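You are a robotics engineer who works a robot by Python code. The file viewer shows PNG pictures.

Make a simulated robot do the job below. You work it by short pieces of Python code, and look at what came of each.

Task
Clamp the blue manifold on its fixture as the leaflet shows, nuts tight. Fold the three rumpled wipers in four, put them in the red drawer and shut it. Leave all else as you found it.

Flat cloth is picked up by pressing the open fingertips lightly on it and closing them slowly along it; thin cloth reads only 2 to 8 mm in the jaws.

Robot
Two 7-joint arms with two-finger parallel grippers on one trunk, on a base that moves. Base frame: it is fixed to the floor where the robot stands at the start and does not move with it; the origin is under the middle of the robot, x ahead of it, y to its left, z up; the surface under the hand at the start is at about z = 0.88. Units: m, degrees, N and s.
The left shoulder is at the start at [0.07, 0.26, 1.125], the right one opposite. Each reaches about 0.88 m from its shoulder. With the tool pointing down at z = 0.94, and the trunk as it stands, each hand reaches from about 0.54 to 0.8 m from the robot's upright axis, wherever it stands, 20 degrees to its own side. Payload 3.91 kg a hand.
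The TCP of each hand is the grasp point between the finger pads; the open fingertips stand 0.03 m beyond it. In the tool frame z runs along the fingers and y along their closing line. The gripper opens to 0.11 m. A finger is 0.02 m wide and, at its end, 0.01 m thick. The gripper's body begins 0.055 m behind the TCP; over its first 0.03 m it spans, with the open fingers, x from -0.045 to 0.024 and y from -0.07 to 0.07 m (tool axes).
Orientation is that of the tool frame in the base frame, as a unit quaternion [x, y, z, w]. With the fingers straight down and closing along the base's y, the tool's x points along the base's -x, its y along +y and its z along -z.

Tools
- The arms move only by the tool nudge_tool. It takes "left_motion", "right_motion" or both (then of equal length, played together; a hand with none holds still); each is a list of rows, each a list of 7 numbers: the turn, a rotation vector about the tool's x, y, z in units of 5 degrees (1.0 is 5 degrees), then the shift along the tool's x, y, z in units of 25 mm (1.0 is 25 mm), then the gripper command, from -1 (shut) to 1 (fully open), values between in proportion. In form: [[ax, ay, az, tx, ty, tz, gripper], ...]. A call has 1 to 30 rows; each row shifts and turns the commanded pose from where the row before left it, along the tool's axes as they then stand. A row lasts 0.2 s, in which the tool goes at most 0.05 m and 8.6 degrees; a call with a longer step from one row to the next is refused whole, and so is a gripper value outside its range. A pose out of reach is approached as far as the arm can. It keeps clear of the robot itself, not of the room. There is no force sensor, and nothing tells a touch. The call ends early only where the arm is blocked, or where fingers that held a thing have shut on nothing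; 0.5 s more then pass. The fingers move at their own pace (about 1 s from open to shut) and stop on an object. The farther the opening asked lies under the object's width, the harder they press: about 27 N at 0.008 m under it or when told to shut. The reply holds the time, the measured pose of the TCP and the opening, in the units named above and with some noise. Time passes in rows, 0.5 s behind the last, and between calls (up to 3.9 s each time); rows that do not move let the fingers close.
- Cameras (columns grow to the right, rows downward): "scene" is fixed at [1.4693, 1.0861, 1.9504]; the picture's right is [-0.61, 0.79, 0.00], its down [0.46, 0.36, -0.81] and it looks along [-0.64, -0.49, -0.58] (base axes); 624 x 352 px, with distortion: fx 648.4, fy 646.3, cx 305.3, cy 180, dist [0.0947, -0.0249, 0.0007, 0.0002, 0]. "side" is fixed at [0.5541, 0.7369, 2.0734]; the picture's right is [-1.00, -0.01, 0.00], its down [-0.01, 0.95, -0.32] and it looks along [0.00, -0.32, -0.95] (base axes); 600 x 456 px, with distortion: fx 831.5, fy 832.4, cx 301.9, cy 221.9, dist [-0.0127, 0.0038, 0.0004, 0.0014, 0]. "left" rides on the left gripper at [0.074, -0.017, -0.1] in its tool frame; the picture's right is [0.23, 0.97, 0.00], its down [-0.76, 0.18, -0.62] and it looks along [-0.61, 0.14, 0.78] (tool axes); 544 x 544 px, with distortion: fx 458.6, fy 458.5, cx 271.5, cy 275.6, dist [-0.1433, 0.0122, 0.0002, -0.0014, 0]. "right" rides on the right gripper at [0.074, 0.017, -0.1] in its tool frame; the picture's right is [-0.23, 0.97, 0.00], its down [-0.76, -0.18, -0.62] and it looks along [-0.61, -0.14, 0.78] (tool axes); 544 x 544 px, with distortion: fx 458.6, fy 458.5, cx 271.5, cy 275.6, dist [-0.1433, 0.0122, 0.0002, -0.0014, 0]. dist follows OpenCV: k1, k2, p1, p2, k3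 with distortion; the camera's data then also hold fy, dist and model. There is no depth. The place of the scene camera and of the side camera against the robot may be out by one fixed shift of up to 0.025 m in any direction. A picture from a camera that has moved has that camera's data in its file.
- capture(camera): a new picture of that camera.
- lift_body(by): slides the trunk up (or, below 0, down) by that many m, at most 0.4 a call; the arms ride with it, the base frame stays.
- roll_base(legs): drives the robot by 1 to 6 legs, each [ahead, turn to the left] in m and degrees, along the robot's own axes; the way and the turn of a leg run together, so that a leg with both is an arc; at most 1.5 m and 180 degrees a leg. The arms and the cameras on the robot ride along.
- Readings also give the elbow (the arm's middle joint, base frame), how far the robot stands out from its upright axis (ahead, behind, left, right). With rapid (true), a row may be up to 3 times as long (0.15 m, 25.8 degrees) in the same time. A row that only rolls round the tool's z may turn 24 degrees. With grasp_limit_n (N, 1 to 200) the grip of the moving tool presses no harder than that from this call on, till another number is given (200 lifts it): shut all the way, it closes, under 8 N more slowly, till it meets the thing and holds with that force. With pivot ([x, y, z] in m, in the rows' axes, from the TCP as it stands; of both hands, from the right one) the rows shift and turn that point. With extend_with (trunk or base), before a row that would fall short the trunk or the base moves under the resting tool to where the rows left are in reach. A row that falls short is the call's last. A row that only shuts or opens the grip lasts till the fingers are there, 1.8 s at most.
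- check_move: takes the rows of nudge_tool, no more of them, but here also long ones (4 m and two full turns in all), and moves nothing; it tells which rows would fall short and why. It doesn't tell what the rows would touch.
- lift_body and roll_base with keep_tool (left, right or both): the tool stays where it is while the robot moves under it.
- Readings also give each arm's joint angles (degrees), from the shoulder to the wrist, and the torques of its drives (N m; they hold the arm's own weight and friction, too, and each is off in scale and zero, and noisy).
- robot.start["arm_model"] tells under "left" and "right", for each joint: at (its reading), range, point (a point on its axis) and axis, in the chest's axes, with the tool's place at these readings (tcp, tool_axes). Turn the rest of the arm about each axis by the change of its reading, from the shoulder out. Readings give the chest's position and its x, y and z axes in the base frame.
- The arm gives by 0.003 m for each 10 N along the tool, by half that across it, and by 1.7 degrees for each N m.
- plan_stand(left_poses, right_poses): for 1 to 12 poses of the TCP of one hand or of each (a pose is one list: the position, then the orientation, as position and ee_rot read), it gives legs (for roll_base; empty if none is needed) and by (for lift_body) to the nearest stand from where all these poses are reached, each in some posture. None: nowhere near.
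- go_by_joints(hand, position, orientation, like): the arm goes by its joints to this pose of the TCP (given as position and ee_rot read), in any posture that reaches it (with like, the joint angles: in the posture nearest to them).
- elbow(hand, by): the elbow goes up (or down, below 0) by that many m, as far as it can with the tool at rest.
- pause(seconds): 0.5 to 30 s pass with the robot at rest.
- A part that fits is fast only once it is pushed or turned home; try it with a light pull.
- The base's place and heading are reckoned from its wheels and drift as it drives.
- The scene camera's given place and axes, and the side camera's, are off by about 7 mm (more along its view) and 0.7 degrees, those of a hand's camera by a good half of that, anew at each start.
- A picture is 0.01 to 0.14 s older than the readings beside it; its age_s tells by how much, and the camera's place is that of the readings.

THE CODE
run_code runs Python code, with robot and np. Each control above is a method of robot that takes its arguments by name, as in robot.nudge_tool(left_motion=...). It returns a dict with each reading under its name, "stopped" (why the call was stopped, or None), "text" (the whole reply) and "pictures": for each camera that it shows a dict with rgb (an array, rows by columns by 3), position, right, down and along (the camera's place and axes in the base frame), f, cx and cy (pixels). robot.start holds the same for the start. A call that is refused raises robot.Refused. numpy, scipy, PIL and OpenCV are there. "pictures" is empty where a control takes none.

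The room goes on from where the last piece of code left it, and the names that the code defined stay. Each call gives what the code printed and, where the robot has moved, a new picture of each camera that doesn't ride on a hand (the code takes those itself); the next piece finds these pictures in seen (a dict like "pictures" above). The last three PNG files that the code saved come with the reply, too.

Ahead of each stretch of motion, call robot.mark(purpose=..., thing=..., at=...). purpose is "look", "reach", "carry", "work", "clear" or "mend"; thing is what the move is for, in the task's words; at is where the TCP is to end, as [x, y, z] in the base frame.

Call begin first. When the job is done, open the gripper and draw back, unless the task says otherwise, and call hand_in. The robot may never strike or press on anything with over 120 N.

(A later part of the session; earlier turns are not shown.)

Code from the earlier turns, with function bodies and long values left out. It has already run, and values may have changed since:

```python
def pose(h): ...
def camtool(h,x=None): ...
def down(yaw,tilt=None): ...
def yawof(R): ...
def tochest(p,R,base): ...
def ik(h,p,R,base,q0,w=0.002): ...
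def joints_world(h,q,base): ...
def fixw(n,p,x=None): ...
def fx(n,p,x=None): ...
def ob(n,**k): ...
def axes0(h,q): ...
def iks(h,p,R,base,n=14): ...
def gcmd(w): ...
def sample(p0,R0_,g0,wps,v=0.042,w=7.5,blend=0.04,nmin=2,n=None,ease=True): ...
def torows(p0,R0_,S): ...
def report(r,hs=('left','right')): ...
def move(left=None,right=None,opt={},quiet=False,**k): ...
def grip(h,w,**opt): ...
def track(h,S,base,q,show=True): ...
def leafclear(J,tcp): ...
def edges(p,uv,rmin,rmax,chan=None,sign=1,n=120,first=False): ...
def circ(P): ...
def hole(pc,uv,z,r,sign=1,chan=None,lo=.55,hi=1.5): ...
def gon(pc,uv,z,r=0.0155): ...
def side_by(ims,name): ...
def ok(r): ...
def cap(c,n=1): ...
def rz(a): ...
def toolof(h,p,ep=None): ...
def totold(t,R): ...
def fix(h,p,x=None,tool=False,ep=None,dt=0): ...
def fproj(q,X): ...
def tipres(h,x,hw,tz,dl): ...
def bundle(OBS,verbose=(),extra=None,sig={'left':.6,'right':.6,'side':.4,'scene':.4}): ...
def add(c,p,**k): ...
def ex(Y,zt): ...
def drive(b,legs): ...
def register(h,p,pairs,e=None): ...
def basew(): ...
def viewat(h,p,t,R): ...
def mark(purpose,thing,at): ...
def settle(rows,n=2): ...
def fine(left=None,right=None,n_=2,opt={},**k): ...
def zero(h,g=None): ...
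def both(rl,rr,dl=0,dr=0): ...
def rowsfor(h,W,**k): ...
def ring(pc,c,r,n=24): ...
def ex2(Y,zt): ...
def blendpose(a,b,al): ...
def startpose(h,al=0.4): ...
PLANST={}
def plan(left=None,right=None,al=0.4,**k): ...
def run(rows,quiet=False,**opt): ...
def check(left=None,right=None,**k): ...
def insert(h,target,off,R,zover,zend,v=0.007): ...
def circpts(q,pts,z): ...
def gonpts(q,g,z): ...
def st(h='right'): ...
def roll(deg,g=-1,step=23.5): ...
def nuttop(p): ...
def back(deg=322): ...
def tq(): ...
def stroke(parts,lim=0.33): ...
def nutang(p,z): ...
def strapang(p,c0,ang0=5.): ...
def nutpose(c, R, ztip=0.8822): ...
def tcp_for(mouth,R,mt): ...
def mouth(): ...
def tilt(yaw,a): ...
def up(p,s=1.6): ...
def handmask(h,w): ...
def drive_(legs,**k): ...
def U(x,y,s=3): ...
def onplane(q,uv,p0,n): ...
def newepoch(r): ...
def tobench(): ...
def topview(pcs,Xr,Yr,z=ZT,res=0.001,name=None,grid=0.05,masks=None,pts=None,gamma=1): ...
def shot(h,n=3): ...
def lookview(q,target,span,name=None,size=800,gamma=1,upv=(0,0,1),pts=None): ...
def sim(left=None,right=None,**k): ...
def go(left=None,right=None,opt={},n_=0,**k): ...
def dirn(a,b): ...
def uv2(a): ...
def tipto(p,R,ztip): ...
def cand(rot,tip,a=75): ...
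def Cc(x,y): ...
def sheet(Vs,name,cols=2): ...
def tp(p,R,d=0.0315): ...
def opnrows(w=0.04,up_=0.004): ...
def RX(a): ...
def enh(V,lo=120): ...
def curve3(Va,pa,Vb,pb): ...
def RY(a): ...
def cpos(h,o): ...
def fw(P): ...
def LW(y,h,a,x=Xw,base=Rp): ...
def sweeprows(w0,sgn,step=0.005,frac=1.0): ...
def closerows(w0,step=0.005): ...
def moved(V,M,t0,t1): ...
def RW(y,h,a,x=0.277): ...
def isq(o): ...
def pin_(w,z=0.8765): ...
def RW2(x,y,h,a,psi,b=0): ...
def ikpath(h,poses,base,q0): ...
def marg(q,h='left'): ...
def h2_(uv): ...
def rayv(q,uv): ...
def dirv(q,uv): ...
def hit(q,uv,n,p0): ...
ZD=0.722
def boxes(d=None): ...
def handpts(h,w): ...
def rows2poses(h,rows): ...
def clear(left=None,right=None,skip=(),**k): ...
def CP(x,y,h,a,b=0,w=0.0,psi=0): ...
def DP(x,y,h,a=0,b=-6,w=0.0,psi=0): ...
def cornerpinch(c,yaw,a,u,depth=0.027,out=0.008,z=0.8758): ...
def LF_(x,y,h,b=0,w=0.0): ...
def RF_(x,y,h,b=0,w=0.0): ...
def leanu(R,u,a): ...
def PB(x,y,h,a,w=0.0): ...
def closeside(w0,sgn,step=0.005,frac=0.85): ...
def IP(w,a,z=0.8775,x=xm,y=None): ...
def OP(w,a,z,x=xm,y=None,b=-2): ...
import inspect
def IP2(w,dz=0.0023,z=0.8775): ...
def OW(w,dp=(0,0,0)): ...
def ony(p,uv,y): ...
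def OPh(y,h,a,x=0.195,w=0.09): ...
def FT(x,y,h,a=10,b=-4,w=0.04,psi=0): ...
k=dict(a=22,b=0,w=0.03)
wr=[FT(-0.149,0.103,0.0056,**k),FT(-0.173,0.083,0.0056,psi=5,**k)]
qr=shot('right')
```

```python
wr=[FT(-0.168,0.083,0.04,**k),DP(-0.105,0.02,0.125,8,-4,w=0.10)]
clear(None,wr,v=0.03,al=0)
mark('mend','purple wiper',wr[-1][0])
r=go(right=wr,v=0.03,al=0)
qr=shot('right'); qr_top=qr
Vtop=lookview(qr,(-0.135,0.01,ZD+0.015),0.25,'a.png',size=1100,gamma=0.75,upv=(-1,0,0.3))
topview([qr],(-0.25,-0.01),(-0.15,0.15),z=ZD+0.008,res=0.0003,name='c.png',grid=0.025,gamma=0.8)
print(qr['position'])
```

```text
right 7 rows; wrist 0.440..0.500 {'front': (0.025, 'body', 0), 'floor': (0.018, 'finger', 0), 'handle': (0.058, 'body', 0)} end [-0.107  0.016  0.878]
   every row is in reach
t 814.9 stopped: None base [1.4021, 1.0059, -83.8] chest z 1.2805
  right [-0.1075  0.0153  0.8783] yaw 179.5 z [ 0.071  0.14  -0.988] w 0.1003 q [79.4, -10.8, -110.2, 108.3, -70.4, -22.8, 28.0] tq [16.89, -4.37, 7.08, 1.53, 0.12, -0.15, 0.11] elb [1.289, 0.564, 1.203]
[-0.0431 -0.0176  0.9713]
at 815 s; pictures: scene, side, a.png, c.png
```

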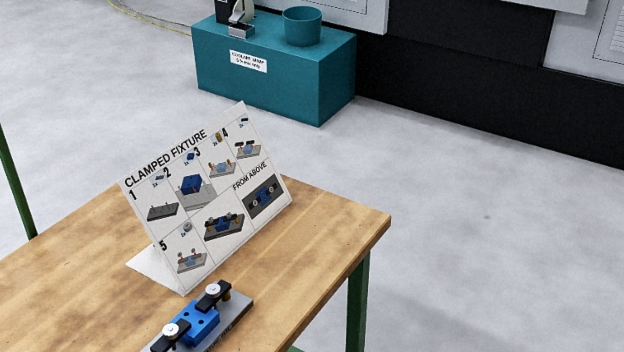

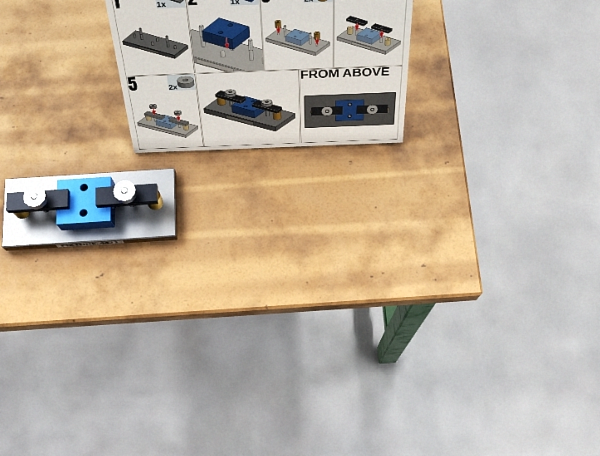

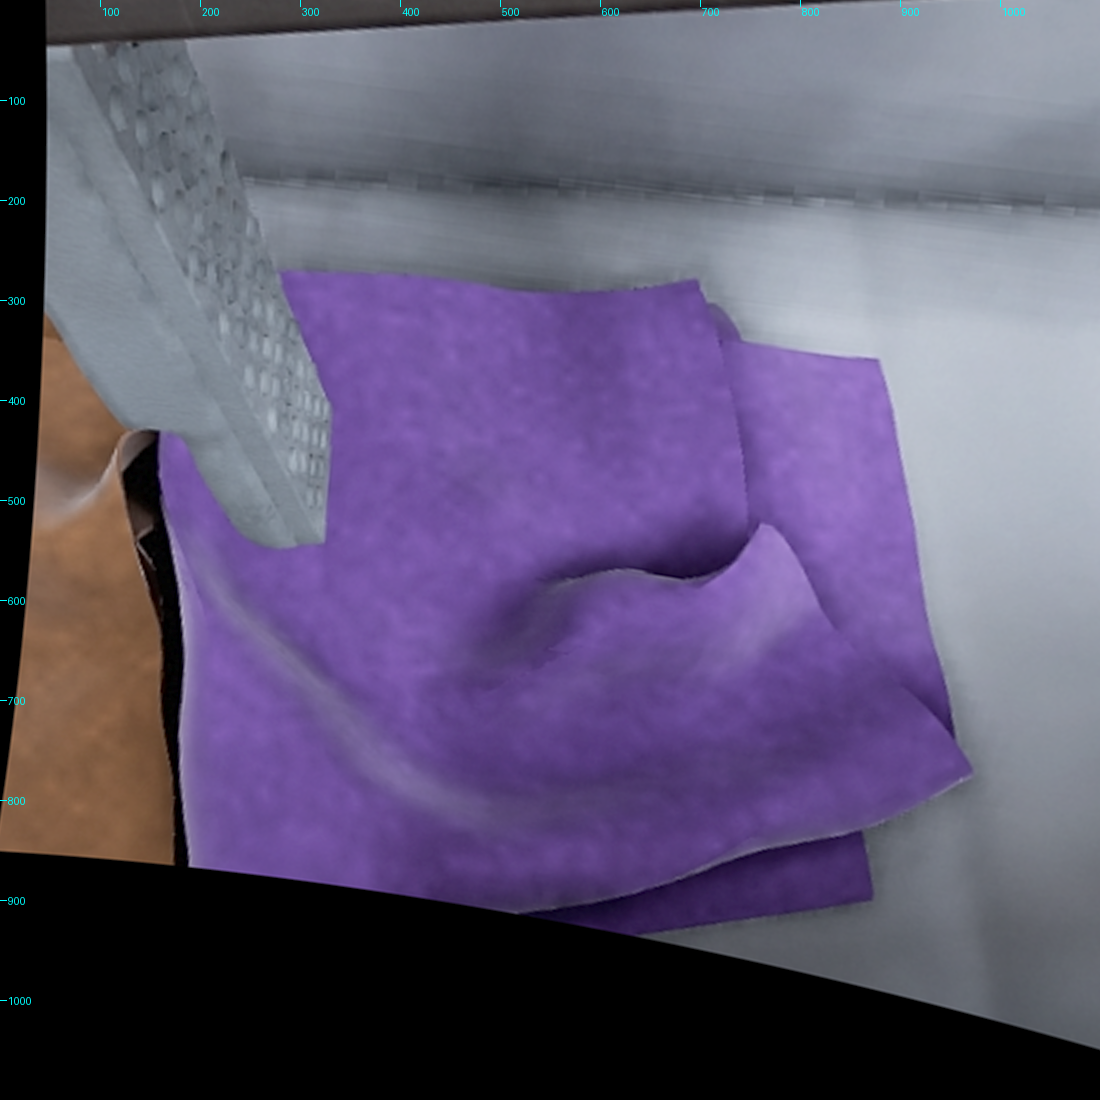

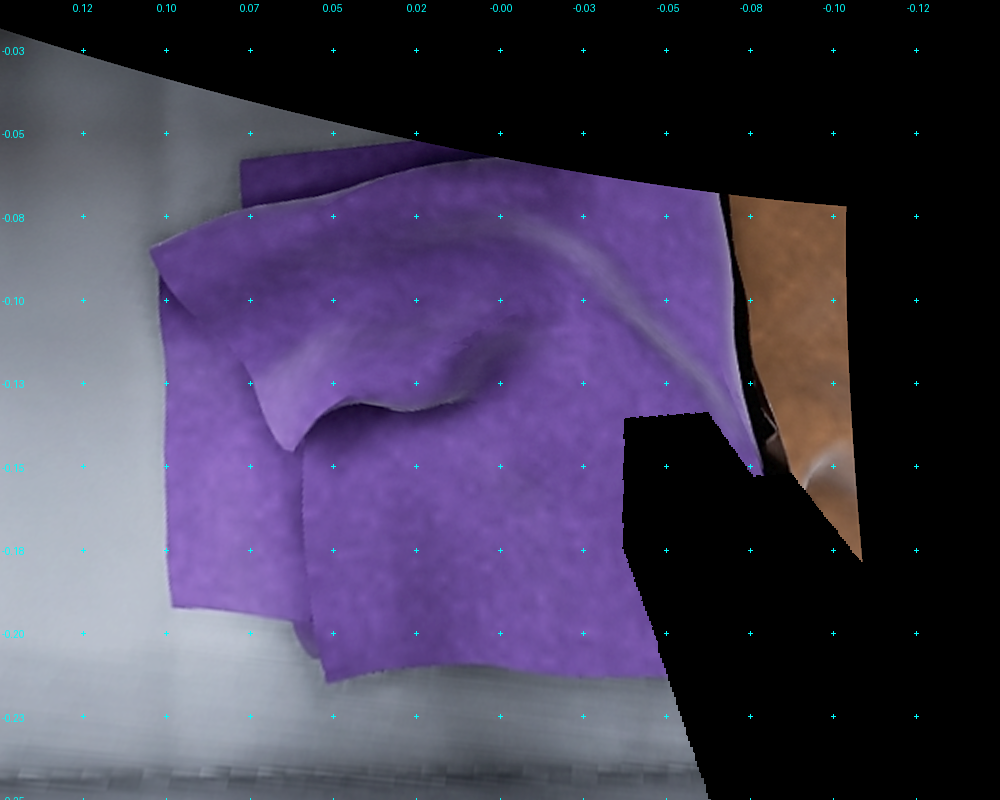

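```python
import linecache,re
ks=sorted([k for k in linecache.cache if re.match(r'code\d+$',k)],key=lambda s:int(s[4:]))
print(len(ks),ks[0],ks[-1])
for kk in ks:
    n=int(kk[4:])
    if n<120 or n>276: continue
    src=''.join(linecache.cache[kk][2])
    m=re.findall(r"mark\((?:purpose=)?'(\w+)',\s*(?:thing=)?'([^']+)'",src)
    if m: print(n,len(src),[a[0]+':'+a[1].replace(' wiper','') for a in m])
```

```text
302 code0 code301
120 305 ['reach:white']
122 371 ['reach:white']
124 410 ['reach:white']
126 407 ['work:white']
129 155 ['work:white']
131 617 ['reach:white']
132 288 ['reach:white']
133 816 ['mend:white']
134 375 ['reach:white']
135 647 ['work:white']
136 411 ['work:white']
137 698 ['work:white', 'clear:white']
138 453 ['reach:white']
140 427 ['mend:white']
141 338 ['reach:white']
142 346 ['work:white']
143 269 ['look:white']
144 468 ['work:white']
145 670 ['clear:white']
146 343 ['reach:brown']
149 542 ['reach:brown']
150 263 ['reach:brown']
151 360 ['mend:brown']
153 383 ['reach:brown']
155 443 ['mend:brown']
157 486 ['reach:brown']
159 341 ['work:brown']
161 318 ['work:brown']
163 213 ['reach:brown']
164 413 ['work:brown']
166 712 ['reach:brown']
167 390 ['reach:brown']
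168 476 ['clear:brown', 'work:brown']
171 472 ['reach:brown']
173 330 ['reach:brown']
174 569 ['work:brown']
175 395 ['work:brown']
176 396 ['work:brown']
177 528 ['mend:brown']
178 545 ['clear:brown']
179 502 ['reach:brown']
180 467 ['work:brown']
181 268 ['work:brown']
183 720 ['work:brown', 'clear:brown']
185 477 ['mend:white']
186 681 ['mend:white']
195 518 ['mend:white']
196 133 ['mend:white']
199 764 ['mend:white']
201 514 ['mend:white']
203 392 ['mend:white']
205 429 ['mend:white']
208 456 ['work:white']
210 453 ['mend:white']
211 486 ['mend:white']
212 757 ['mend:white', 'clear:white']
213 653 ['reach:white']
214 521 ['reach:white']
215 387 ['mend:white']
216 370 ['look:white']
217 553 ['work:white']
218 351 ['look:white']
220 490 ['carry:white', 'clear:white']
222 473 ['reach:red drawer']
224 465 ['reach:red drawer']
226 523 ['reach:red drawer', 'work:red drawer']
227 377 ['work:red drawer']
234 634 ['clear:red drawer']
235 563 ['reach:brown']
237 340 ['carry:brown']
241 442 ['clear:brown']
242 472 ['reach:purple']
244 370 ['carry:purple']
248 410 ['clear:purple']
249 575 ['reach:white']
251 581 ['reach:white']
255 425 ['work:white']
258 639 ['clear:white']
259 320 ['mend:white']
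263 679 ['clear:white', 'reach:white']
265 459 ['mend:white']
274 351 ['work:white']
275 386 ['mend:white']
at 815 s; pictures: none, as the robot has not moved
```

```python
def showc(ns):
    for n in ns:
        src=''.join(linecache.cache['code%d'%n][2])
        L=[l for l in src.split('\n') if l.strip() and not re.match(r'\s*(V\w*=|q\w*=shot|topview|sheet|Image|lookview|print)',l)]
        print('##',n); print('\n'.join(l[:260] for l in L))
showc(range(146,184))
```

```text
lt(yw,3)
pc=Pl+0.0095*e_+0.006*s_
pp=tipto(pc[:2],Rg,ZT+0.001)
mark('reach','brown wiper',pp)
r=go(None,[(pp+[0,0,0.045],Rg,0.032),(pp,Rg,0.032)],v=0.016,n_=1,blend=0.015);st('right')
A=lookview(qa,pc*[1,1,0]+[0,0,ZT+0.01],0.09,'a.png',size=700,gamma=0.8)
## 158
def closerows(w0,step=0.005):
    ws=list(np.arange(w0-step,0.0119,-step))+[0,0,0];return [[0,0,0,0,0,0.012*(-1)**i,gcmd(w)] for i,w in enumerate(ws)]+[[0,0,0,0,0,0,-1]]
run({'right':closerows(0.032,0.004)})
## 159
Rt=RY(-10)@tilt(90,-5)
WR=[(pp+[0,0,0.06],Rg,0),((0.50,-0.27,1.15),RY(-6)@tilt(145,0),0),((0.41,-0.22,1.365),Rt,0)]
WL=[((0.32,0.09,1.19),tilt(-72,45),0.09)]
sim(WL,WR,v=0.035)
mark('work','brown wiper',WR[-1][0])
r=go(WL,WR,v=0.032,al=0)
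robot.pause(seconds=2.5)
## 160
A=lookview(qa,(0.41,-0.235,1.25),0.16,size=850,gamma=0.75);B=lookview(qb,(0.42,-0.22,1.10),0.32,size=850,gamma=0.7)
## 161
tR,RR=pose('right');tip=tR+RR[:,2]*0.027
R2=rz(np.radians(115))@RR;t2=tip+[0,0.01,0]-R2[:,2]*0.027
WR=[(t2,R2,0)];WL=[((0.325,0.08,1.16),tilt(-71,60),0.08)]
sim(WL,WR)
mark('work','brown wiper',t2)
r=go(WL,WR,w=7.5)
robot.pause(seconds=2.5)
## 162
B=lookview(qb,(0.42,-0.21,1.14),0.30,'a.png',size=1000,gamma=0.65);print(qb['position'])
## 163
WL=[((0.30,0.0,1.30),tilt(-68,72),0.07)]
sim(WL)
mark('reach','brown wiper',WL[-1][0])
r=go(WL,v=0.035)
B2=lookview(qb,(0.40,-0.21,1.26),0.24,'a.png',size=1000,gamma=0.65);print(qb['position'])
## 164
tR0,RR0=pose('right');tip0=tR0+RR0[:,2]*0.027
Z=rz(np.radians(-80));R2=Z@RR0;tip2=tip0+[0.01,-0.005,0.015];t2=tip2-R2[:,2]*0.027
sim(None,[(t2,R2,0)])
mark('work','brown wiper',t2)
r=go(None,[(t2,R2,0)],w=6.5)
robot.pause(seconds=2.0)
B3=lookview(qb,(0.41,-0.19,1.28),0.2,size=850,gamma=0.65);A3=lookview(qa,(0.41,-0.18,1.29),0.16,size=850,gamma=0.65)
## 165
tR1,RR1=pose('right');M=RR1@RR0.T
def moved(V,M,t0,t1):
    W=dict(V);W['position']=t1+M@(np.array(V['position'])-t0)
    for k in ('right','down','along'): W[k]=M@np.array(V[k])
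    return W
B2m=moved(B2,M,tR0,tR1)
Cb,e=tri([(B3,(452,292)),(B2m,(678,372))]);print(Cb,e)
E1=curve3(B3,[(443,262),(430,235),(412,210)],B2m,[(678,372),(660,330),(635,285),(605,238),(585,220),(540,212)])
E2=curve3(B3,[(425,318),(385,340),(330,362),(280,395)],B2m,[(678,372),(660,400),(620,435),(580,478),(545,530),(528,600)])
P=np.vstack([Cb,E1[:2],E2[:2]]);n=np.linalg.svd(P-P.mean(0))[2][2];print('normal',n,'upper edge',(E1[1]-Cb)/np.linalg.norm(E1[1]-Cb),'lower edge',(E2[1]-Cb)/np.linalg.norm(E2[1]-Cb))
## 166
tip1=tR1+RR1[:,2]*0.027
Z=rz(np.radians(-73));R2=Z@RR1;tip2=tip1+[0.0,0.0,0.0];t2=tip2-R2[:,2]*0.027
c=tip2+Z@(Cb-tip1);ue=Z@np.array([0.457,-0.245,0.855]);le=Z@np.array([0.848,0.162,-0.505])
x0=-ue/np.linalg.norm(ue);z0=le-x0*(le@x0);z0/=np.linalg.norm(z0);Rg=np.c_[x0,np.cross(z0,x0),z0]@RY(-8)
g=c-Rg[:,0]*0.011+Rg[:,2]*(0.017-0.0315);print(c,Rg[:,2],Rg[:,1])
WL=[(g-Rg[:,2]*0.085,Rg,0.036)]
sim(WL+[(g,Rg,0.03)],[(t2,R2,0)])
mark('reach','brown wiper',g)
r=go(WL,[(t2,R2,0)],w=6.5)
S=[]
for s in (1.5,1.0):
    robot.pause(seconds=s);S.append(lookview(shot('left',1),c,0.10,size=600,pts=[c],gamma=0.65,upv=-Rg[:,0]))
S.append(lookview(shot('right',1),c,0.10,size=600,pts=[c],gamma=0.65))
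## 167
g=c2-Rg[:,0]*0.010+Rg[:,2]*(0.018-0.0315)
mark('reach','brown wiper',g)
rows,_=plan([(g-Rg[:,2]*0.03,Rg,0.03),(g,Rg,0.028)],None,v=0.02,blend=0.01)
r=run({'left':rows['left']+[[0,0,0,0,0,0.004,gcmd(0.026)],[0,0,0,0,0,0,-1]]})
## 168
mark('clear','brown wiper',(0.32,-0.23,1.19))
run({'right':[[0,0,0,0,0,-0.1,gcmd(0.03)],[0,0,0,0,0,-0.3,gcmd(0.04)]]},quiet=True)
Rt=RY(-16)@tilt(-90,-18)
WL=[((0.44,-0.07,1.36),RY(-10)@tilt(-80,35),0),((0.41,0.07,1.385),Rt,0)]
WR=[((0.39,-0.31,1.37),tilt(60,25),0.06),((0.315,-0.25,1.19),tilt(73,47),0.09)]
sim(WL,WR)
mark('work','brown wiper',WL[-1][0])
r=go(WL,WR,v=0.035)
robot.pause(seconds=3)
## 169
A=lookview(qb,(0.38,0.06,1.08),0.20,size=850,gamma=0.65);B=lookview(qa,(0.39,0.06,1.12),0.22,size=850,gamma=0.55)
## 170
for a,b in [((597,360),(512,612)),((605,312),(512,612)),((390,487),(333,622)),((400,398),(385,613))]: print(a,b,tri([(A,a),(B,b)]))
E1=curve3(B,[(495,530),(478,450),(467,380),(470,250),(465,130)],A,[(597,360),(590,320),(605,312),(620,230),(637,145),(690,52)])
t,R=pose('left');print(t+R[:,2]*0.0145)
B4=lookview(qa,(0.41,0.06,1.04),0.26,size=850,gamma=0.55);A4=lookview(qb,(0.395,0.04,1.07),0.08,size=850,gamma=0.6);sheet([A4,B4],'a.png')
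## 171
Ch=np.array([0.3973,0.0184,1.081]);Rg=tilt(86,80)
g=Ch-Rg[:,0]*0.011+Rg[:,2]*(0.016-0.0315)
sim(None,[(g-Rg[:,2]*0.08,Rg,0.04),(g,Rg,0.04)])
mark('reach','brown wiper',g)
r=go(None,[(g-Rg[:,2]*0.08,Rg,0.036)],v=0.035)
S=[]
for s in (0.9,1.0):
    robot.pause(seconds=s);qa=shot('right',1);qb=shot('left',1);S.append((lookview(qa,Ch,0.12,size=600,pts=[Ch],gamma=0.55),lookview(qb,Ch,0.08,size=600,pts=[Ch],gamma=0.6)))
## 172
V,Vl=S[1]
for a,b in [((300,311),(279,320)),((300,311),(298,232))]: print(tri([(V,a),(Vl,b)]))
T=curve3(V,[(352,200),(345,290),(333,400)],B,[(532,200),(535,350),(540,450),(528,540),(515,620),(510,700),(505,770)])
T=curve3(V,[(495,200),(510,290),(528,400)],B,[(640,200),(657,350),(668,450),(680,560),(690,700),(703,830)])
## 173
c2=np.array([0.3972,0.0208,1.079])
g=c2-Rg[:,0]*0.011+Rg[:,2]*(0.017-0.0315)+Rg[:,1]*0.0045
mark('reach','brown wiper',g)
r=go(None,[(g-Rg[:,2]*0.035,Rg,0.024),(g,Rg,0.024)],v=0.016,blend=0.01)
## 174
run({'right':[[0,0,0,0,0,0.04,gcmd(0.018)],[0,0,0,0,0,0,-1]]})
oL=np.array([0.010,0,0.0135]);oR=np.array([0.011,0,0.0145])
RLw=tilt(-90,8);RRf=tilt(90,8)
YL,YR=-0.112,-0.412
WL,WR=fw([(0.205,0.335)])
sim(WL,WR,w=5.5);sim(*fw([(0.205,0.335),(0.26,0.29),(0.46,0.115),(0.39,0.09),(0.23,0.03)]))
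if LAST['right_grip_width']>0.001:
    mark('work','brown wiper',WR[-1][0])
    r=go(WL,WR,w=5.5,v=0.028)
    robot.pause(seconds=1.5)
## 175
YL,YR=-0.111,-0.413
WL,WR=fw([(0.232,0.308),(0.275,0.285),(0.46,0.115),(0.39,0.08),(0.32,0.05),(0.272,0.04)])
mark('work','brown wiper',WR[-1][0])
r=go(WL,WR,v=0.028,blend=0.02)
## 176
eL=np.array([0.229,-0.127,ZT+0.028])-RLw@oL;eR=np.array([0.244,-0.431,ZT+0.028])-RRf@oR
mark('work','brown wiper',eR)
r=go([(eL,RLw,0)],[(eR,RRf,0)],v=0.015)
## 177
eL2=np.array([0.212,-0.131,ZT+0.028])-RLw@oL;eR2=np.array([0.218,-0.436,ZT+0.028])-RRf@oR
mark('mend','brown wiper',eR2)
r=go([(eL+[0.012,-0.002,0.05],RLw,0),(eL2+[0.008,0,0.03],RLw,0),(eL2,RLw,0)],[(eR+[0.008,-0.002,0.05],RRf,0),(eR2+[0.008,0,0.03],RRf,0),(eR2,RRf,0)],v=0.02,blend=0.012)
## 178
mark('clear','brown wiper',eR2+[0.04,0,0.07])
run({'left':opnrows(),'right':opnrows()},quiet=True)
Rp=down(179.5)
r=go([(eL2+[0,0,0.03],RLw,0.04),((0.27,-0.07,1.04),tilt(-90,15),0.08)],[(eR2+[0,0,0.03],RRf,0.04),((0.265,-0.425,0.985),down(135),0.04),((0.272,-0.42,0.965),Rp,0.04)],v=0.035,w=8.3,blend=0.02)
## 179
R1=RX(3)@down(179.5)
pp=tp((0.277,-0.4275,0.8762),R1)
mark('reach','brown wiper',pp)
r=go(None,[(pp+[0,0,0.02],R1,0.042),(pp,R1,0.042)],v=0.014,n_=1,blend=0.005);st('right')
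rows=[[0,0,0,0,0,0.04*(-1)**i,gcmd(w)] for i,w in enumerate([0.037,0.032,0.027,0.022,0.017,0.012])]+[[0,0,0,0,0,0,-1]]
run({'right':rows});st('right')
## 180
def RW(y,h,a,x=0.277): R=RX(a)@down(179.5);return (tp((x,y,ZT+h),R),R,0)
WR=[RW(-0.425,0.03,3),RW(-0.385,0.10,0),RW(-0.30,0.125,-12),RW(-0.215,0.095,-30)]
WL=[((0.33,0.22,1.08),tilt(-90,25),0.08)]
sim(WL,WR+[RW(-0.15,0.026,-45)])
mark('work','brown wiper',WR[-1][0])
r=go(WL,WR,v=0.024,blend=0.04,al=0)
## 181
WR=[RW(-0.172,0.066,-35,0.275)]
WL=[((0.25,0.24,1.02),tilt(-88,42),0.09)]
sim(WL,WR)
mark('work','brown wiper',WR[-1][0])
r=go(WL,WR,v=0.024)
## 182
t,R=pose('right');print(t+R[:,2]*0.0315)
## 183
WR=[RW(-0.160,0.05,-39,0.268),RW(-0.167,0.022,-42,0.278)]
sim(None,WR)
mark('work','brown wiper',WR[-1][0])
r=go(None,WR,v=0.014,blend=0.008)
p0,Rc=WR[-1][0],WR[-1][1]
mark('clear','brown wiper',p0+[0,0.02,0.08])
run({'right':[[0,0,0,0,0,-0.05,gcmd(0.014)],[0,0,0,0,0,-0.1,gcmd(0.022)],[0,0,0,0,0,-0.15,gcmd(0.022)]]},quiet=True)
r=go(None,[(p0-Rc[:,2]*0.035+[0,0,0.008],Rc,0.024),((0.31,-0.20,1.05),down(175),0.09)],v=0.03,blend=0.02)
at 815 s; pictures: none, as the robot has not moved
```

```python
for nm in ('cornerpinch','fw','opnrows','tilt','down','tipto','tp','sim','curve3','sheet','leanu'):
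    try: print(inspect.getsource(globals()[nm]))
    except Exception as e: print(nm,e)
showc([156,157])
print(basew())
```

```text
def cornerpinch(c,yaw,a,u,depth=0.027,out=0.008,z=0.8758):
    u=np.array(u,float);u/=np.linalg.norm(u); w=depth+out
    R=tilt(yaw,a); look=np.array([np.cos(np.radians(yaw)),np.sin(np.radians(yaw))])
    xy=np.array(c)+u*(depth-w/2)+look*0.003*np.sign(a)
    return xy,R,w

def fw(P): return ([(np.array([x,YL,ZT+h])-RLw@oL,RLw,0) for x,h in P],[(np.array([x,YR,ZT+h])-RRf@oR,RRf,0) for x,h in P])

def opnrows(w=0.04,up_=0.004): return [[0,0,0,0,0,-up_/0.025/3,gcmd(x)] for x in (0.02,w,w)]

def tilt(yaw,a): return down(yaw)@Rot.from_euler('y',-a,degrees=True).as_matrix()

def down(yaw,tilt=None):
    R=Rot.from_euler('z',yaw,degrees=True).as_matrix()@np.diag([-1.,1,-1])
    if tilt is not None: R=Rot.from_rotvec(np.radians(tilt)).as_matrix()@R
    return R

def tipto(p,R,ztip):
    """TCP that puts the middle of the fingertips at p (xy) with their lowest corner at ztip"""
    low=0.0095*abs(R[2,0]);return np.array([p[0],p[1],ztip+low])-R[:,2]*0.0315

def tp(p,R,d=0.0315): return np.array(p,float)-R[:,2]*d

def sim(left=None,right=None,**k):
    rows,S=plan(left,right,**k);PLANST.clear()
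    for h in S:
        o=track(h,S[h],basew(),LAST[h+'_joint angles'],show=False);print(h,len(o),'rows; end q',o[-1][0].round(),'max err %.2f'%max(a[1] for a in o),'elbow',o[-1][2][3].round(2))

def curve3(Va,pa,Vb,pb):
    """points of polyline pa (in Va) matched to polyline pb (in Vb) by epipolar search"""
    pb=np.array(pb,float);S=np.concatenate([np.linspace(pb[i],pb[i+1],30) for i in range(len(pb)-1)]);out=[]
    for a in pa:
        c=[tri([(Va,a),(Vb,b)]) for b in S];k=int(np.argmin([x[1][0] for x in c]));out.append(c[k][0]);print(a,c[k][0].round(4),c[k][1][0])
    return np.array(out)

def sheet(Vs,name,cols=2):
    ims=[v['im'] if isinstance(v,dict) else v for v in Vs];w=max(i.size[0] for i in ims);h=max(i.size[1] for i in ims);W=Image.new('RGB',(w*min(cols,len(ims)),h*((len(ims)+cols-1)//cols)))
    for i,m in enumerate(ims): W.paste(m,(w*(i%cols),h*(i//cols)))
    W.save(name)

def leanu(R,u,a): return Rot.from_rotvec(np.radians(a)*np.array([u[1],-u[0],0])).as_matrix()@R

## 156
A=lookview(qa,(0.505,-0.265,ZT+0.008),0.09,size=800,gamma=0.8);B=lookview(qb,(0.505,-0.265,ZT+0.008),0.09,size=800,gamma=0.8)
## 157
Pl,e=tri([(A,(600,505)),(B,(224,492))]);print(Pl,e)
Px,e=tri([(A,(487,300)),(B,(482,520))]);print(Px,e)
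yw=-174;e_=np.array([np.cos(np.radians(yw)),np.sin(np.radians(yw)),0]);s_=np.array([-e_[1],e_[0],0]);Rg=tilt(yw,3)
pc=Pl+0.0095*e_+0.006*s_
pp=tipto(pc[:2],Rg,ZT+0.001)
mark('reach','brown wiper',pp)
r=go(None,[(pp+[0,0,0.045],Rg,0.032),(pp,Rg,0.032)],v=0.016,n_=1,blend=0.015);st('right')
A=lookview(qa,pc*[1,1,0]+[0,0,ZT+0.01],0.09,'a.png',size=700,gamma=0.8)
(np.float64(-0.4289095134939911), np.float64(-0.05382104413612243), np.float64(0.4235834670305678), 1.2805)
at 815 s; pictures: none, as the robot has not moved
```

```python
for b in (6,10,14):
    wr=[DP(-0.165,0.075,0.06,0,b,w=0.038),DP(-0.177,0.088,0.025,-1,b,w=0.038),DP(-0.177,0.088,0.004,-1,b,w=0.038)]
    print(b); clear(None,wr,v=0.025,blend=0.02)
# hanging pose for the right hand
for X in (0.10,0.14):
    Rt=RY(-10)@tilt(90,-5)
    WR=[(np.array([-0.10,0.0,1.0]),RY(0)@down(175),0),(np.array([-0.03,-0.12,1.25]),RY(-6)@tilt(145,0),0),(np.array([X,-0.22,1.365]),Rt,0)]
    clear(None,WR,v=0.04); sim(None,WR,v=0.04)
```

```text
6
right 9 rows; wrist 0.448..0.563 {'bench': (0.054, 'cam', 5), 'front': (0.03, 'body', 8), 'wallL': (0.058, 'body', 7), 'floor': (0.002, 'finger', 8)} end [-0.174  0.089  0.757]
   right hand would fall short: row 6, 7, 8 (row 6: the arm would meet the robot's body; short by 0.018 m and 1.0 degrees; the last pose is in reach with the trunk moved by -0.55 m; with extend_with the robot looks for a place from which the rows are in reach)
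10
right 9 rows; wrist 0.449..0.570 {'bench': (0.044, 'cam', 4), 'front': (0.036, 'body', 7), 'wallL': (0.058, 'body', 7), 'floor': (0.002, 'finger', 8)} end [-0.172  0.089  0.757]
   right hand would fall short: row 6, 7, 8 (row 6: the arm would meet the robot's body; short by 0.011 m and 1.0 degrees; the last pose is in reach with the trunk moved by -0.35 m; with extend_with the robot looks for a place from which the rows are in reach)
14
right 9 rows; wrist 0.450..0.578 {'bench': (0.034, 'cam', 4), 'front': (0.043, 'body', 8), 'wallL': (0.058, 'body', 7), 'floor': (0.001, 'finger', 8)} end [-0.169  0.089  0.757]
   right hand would fall short: row 6, 7, 8 (row 6: the arm would meet the robot's body; short by 0.005 m and 0.0 degrees; the last pose is in reach with the trunk moved by -0.15 m; with extend_with the robot looks for a place from which the rows are in reach)
right 20 rows; wrist 0.379..0.515 {} end [ 0.1   -0.22   1.365]
   every row is in reach
right 20 rows; end q [ 146.   11. -119.   84.  -84.   44.   62.] max err 0.00 elbow [-0.13 -0.36  1.58]
right 20 rows; wrist 0.379..0.549 {} end [ 0.14  -0.22   1.365]
   every row is in reach
right 20 rows; end q [ 143.    6. -126.   72.  -84.   46.   53.] max err 0.00 elbow [-0.11 -0.33  1.57]
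at 815 s; pictures: scene, side
```

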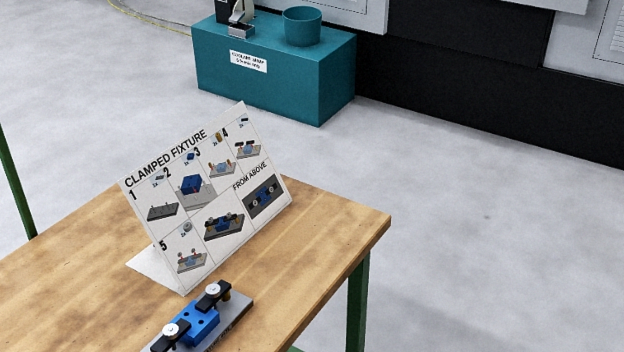

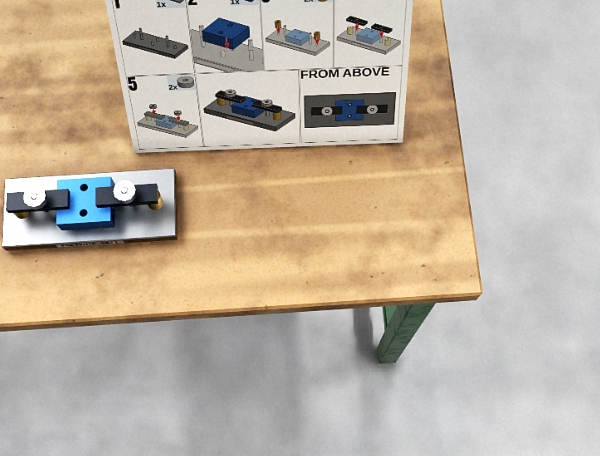

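```python
kL=dict(b=-1,w=0.040)
wl=[CP(0.06,0.10,0.062,2,-2,w=0.04),CP(-0.09,0.085,0.045,0,0,w=0.04),FT(-0.165,0.063,0.075,a=-3,**kL),FT(-0.178,0.063,0.03,a=-4,**kL)]
wr=[DP(-0.11,-0.08,0.19,15,-4,w=0.10,psi=-30),(np.array([-0.05,-0.27,1.02]),tilt(101,34),0.10)]
clear(wl,wr,v=0.033,blend=0.03)
rows,S=plan(wl,wr,v=0.033,blend=0.03);PLANST.clear()
print([round(float(np.linalg.norm(a[0]-b[0])),3) for a,b in zip(S['left'],S['right'])])
```

```text
left 16 rows; wrist 0.325..0.543 {'bench': (0.031, 'finger', 0), 'front': (0.019, 'body', 15), 'wallL': (0.056, 'body', 15), 'floor': (0.026, 'finger', 15)} end [-0.178  0.089  0.782]
right 16 rows; wrist 0.317..0.429 {} end [-0.05 -0.27  1.02]
   every row is in reach
[0.289, 0.271, 0.253, 0.239, 0.227, 0.219, 0.217, 0.223, 0.237, 0.262, 0.294, 0.329, 0.366, 0.405, 0.435, 0.45]
at 815 s; pictures: scene, side
```

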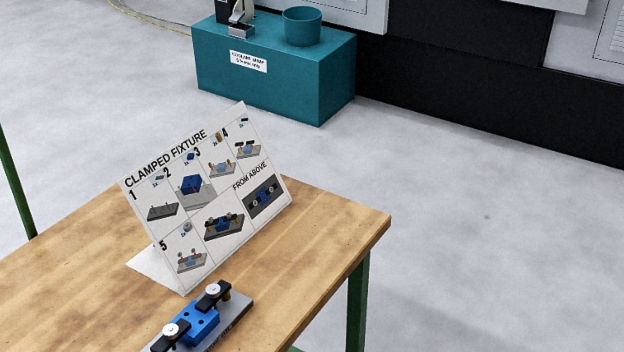

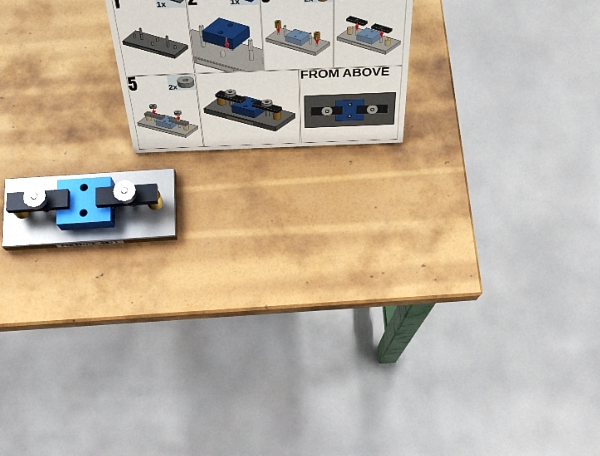

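```python
kL=dict(b=1,w=0.040)
wl=[CP(0.10,0.105,0.062,3,-2,w=0.04),CP(-0.09,0.09,0.048,0,0,w=0.04),FT(-0.165,0.063,0.075,a=-3,**kL),FT(-0.178,0.063,0.03,a=-4,**kL)]
mark('mend','purple wiper',wl[-1][0])
r=go(wl,wr,v=0.033,blend=0.03)
ql=shot('left'); qr=shot('right')
V=lookview(ql,(-0.18,0.08,ZD+0.005),0.13,'a.png',size=800,gamma=0.75,upv=(-1,0,0.3))
topview([ql],(-0.24,-0.10),(0.0,0.15),z=ZD+0.005,res=0.0002,name='c.png',grid=0.01,gamma=0.8)
```

```text
t 818.7 stopped: None base [1.4021, 1.0059, -83.8] chest z 1.2801
  left [-0.1783  0.0896  0.7834] yaw 179.6 z [-0.019 -0.068 -0.997] w 0.0412 q [66.5, 17.1, -123.6, 124.6, -62.6, -40.9, 11.6] tq [12.81, -0.72, 3.28, 3.16, 0.09, -0.14, -0.16] elb [1.79, 0.647, 1.117]
  right [-0.0509 -0.2701  1.0205] yaw 101.0 z [-0.107  0.55  -0.829] w 0.1003 q [88.4, 59.7, -96.8, 130.8, -54.5, 10.9, 61.9] tq [13.66, -2.52, 6.85, 0.96, 1.04, 0.05, 0.13] elb [0.865, 0.658, 1.271]
at 819 s; pictures: scene, side, a.png, c.png
```

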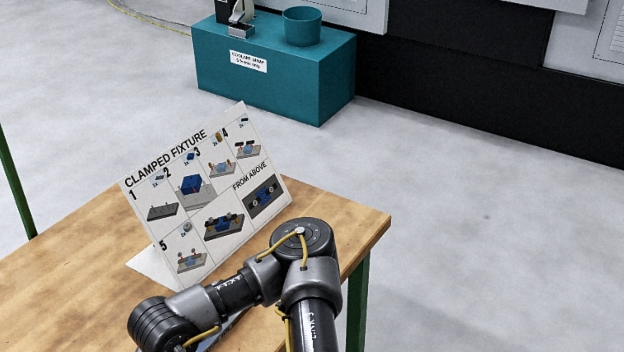

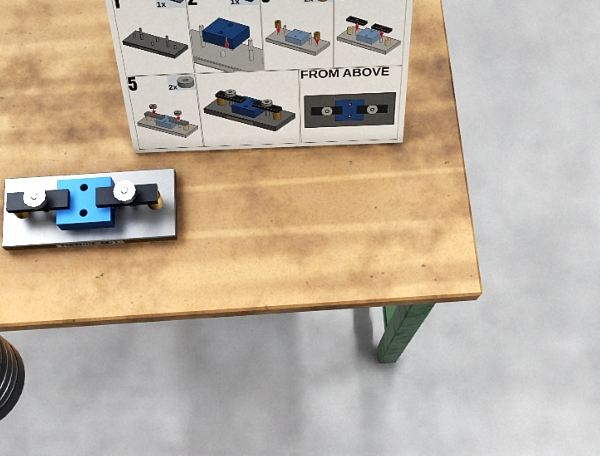

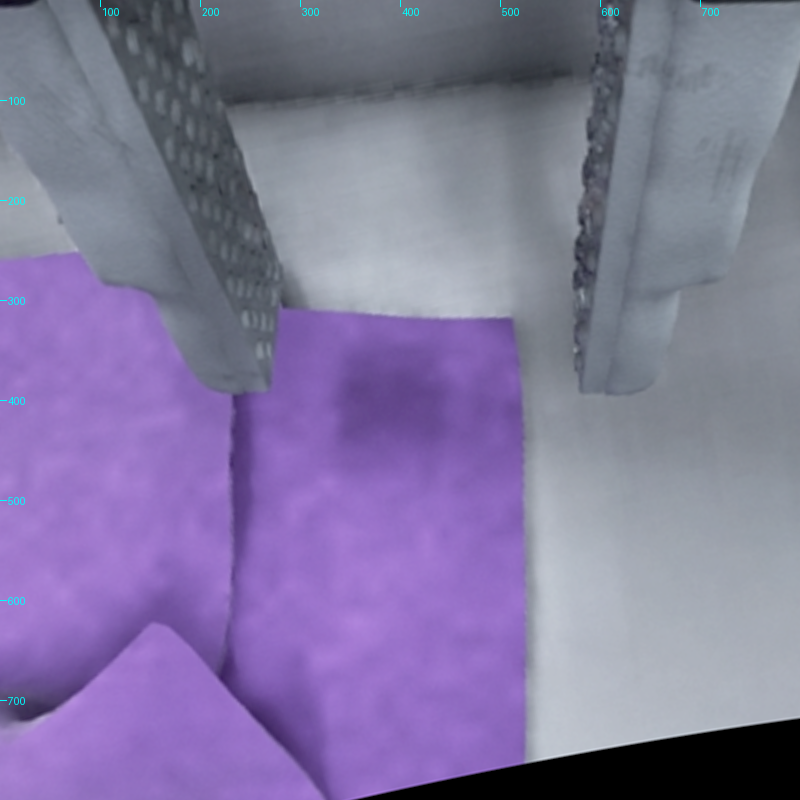

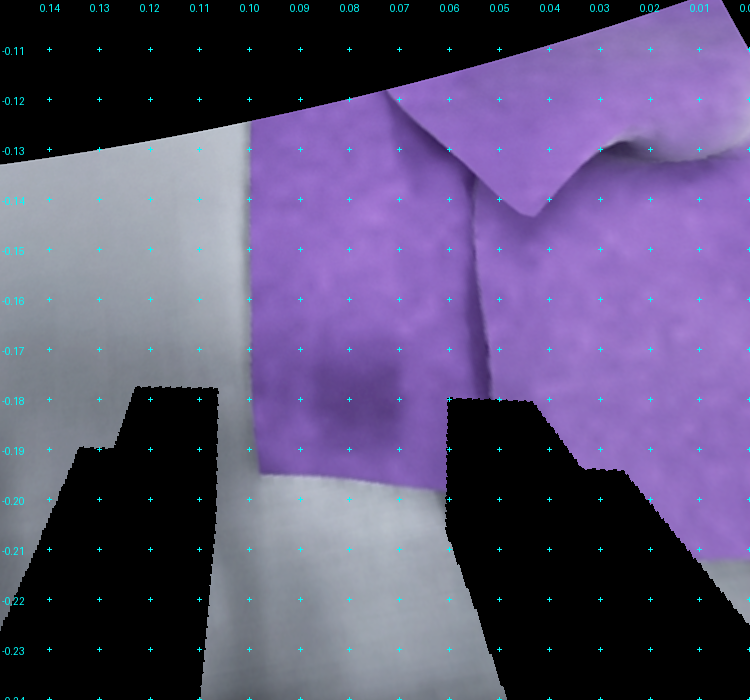

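```python
xq=-0.183
wl=[FT(xq,0.063,0.005,a=-4,b=1,w=0.038)]
mark('mend','purple wiper',wl[-1][0])
r=go(wl,None,v=0.012,n_=1)
dz=st('left')
ql=shot('left')
V=lookview(ql,(-0.18,0.08,ZD+0.005),0.11,'a.png',size=700,gamma=0.75,upv=(-1,0,0.3))
```

```text
t 819.9 stopped: None base [1.4021, 1.0059, -83.8] chest z 1.2802
  left [-0.1825  0.0884  0.7585] yaw 179.6 z [-0.019 -0.069 -0.997] w 0.0383 q [62.9, 17.9, -123.8, 120.4, -59.4, -42.4, 5.8] tq [11.81, -0.31, 2.64, 3.32, -0.01, -0.04, -0.2] elb [1.794, 0.659, 1.097]
  meas z 0.7585 cmd z 0.7568  xy err [-0.0002  0.0003]  yaw lag 0.2
at 820 s; pictures: scene, side, a.png
```

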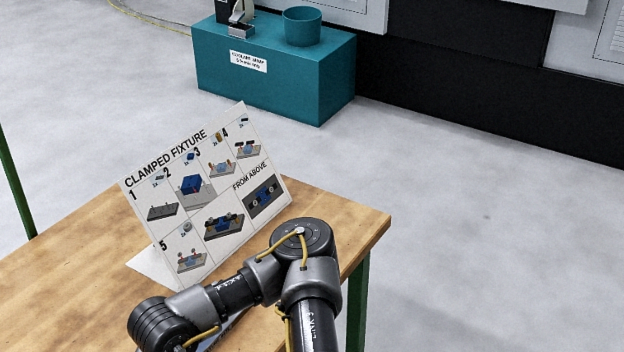

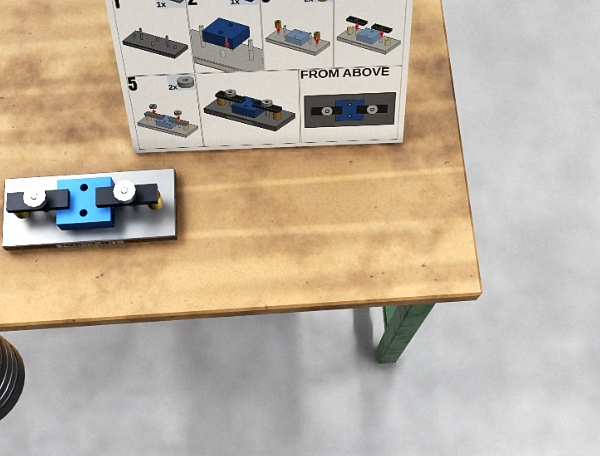

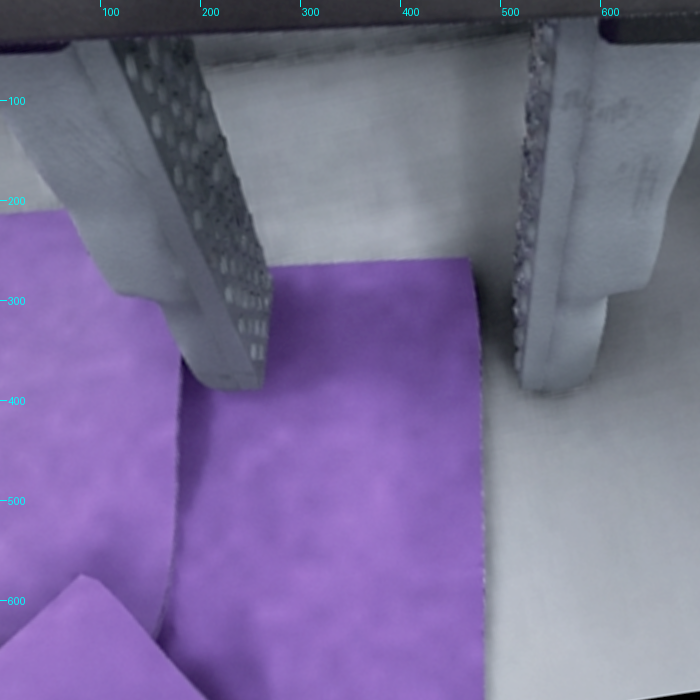

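```python
wl=[FT(xq,0.063,0.004,a=-4,b=1,w=0.033),FT(xq,0.063,0.0036,a=-5,b=1,w=0.022),FT(xq,0.063,0.0036,a=-5,b=1,w=0.012)]
e=FT(xq,0.063,0.004,a=-5,b=1,w=0.004); wl.append((e[0],e[1],0.0))
r=go(wl,None,v=0.003,al=0,n_=3,blend=0.002)
st('left')
ql=shot('left')
V=lookview(ql,(-0.18,0.07,ZD+0.005),0.11,'a.png',size=700,gamma=0.75,upv=(-1,0,0.3))
```

```text
t 827.2 stopped: None base [1.4021, 1.0059, -83.8] chest z 1.2801
  left [-0.1824  0.0731  0.7591] yaw 179.6 z [-0.022 -0.088 -0.996] w 0.0032 q [62.6, 16.3, -122.8, 119.6, -59.4, -41.9, 6.2] tq [12.35, -1.23, 2.92, 2.65, 0.15, -0.15, -0.13] elb [1.784, 0.657, 1.095]
  meas z 0.7591 cmd z 0.7569  xy err [0.     0.0013]  yaw lag 0.1
at 827 s; pictures: scene, side, a.png
```

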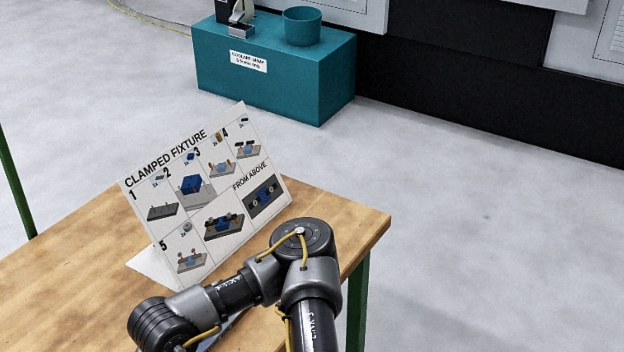

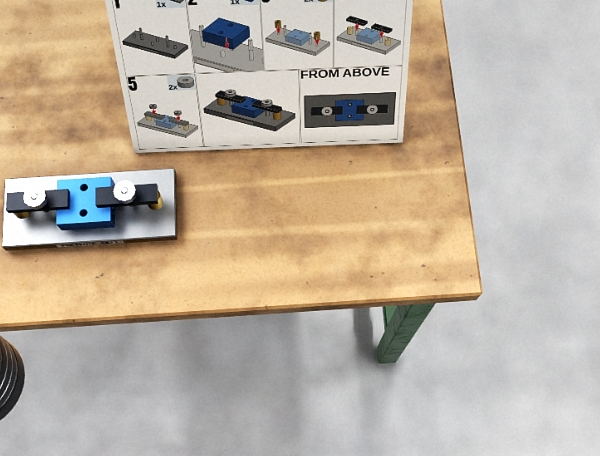

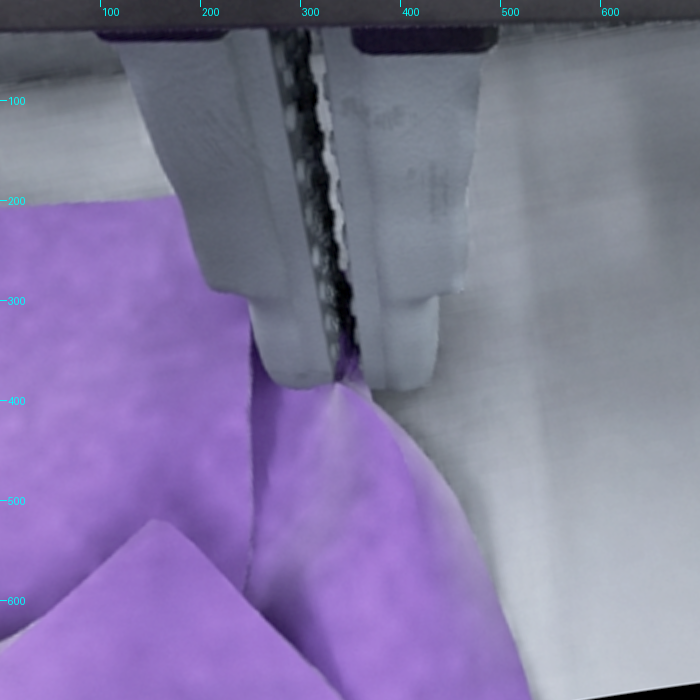

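```python
Rt=RY(-16)@tilt(-90,-18)
WL=[(np.array([-0.165,0.066,0.85]),RY(2)@down(180),0),(np.array([-0.085,0.035,1.0]),RY(3)@down(195),0),(np.array([-0.035,0.01,1.17]),RY(-2)@down(220),0),(np.array([0.02,0.0,1.32]),RY(-8)@tilt(-112,-10),0),(np.array([0.13,-0.01,1.385]),Rt,0)]
WR=[(np.array([0.035,-0.33,1.19]),tilt(73,47),0.09)]
clear(WL,WR,v=0.032,al=0); sim(WL,WR,v=0.032)
```

```text
left 25 rows; wrist 0.334..0.590 {'front': (0.019, 'body', 0), 'floor': (0.018, 'finger', 0)} end [ 0.13  -0.01   1.385]
right 25 rows; wrist 0.348..0.384 {} end [ 0.035 -0.33   1.19 ]
   left hand would fall short: row 24, 25 (row 24: the arm would meet the robot's body; short by 0.023 m and 5.0 degrees; the last pose is in reach with the trunk moved by 0.1 m; with extend_with the robot looks for a place from which the rows are in reach)
left 25 rows; end q [ 149.  -23. -144.   59.  -76.   64.   60.] max err 0.30 elbow [-0.16  0.04  1.56]
right 25 rows; end q [103.  72. -85. 123. -54.  25.  84.] max err 0.00 elbow [-0.21 -0.66  1.32]
at 827 s; pictures: scene, side
```

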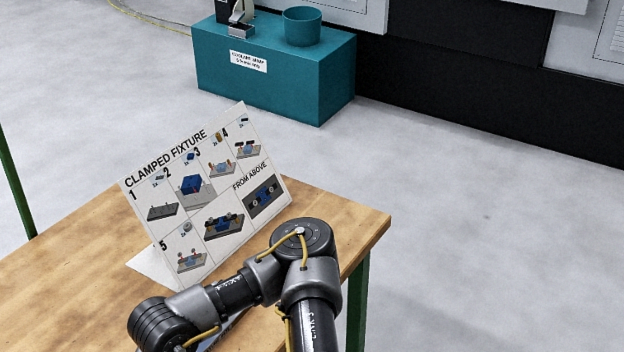

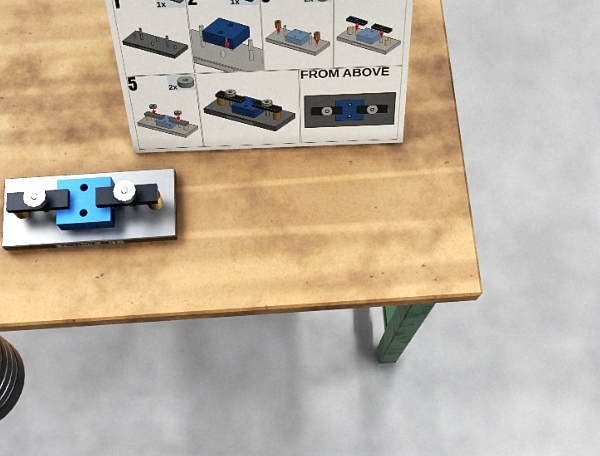

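```python
Rt=RY(-15)@tilt(-90,-14)
WL=[(np.array([-0.165,0.07,0.85]),RY(2)@down(180),0),(np.array([-0.085,0.05,1.0]),RY(3)@down(195),0),(np.array([-0.035,0.05,1.17]),RY(-2)@down(220),0),(np.array([0.015,0.065,1.32]),RY(-8)@tilt(-112,-7),0),(np.array([0.11,0.075,1.385]),Rt,0)]
WR=[(np.array([0.02,-0.25,1.19]),tilt(73,47),0.09)]
clear(WL,WR,v=0.032,al=0); sim(WL,WR,v=0.032)
mark('mend','purple wiper',WL[-1][0])
r=go(WL,WR,v=0.032,al=0)
if r:
    robot.pause(seconds=2.0)
    ql=shot('left'); qr=shot('right')
    A=lookview(qr,(0.11,0.07,1.15),0.52,'a.png',size=1000,gamma=0.7)
    B=lookview(ql,(0.11,0.07,1.08),0.30,'b.png',size=900,gamma=0.7)
```

```text
left 24 rows; wrist 0.330..0.539 {'front': (0.019, 'body', 0), 'floor': (0.018, 'finger', 0)} end [0.11  0.075 1.385]
right 24 rows; wrist 0.342..0.348 {} end [ 0.02 -0.25  1.19]
   every row is in reach
left 24 rows; end q [ 149.   -3. -127.   76.  -84.   46.   60.] max err 0.00 elbow [-0.15  0.17  1.59]
right 24 rows; end q [103.  63. -85. 131. -50.  14.  98.] max err 0.00 elbow [-0.16 -0.64  1.33]
t 832.7 stopped: None base [1.4021, 1.0059, -83.7] chest z 1.2796
  left [0.1118 0.0756 1.3852] yaw -86.6 z [ 0.249  0.237 -0.939] w 0.0032 q [152.0, -4.5, -134.1, 77.4, -74.3, 51.5, 63.5] tq [15.11, 5.0, 0.76, -7.2, -0.2, -0.57, -0.09] elb [1.6369, 0.767, 1.601]
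  right [ 0.0198 -0.2495  1.1904] yaw 73.4 z [ 0.213  0.699 -0.683] w 0.0914 q [103.0, 63.2, -84.9, 131.4, -50.2, 14.1, 97.8] tq [13.2, -5.16, 7.13, -1.63, 1.55, -0.08, 0.07] elb [0.85, 0.681, 1.327]
at 837 s; pictures: scene, side, a.png, b.png
```

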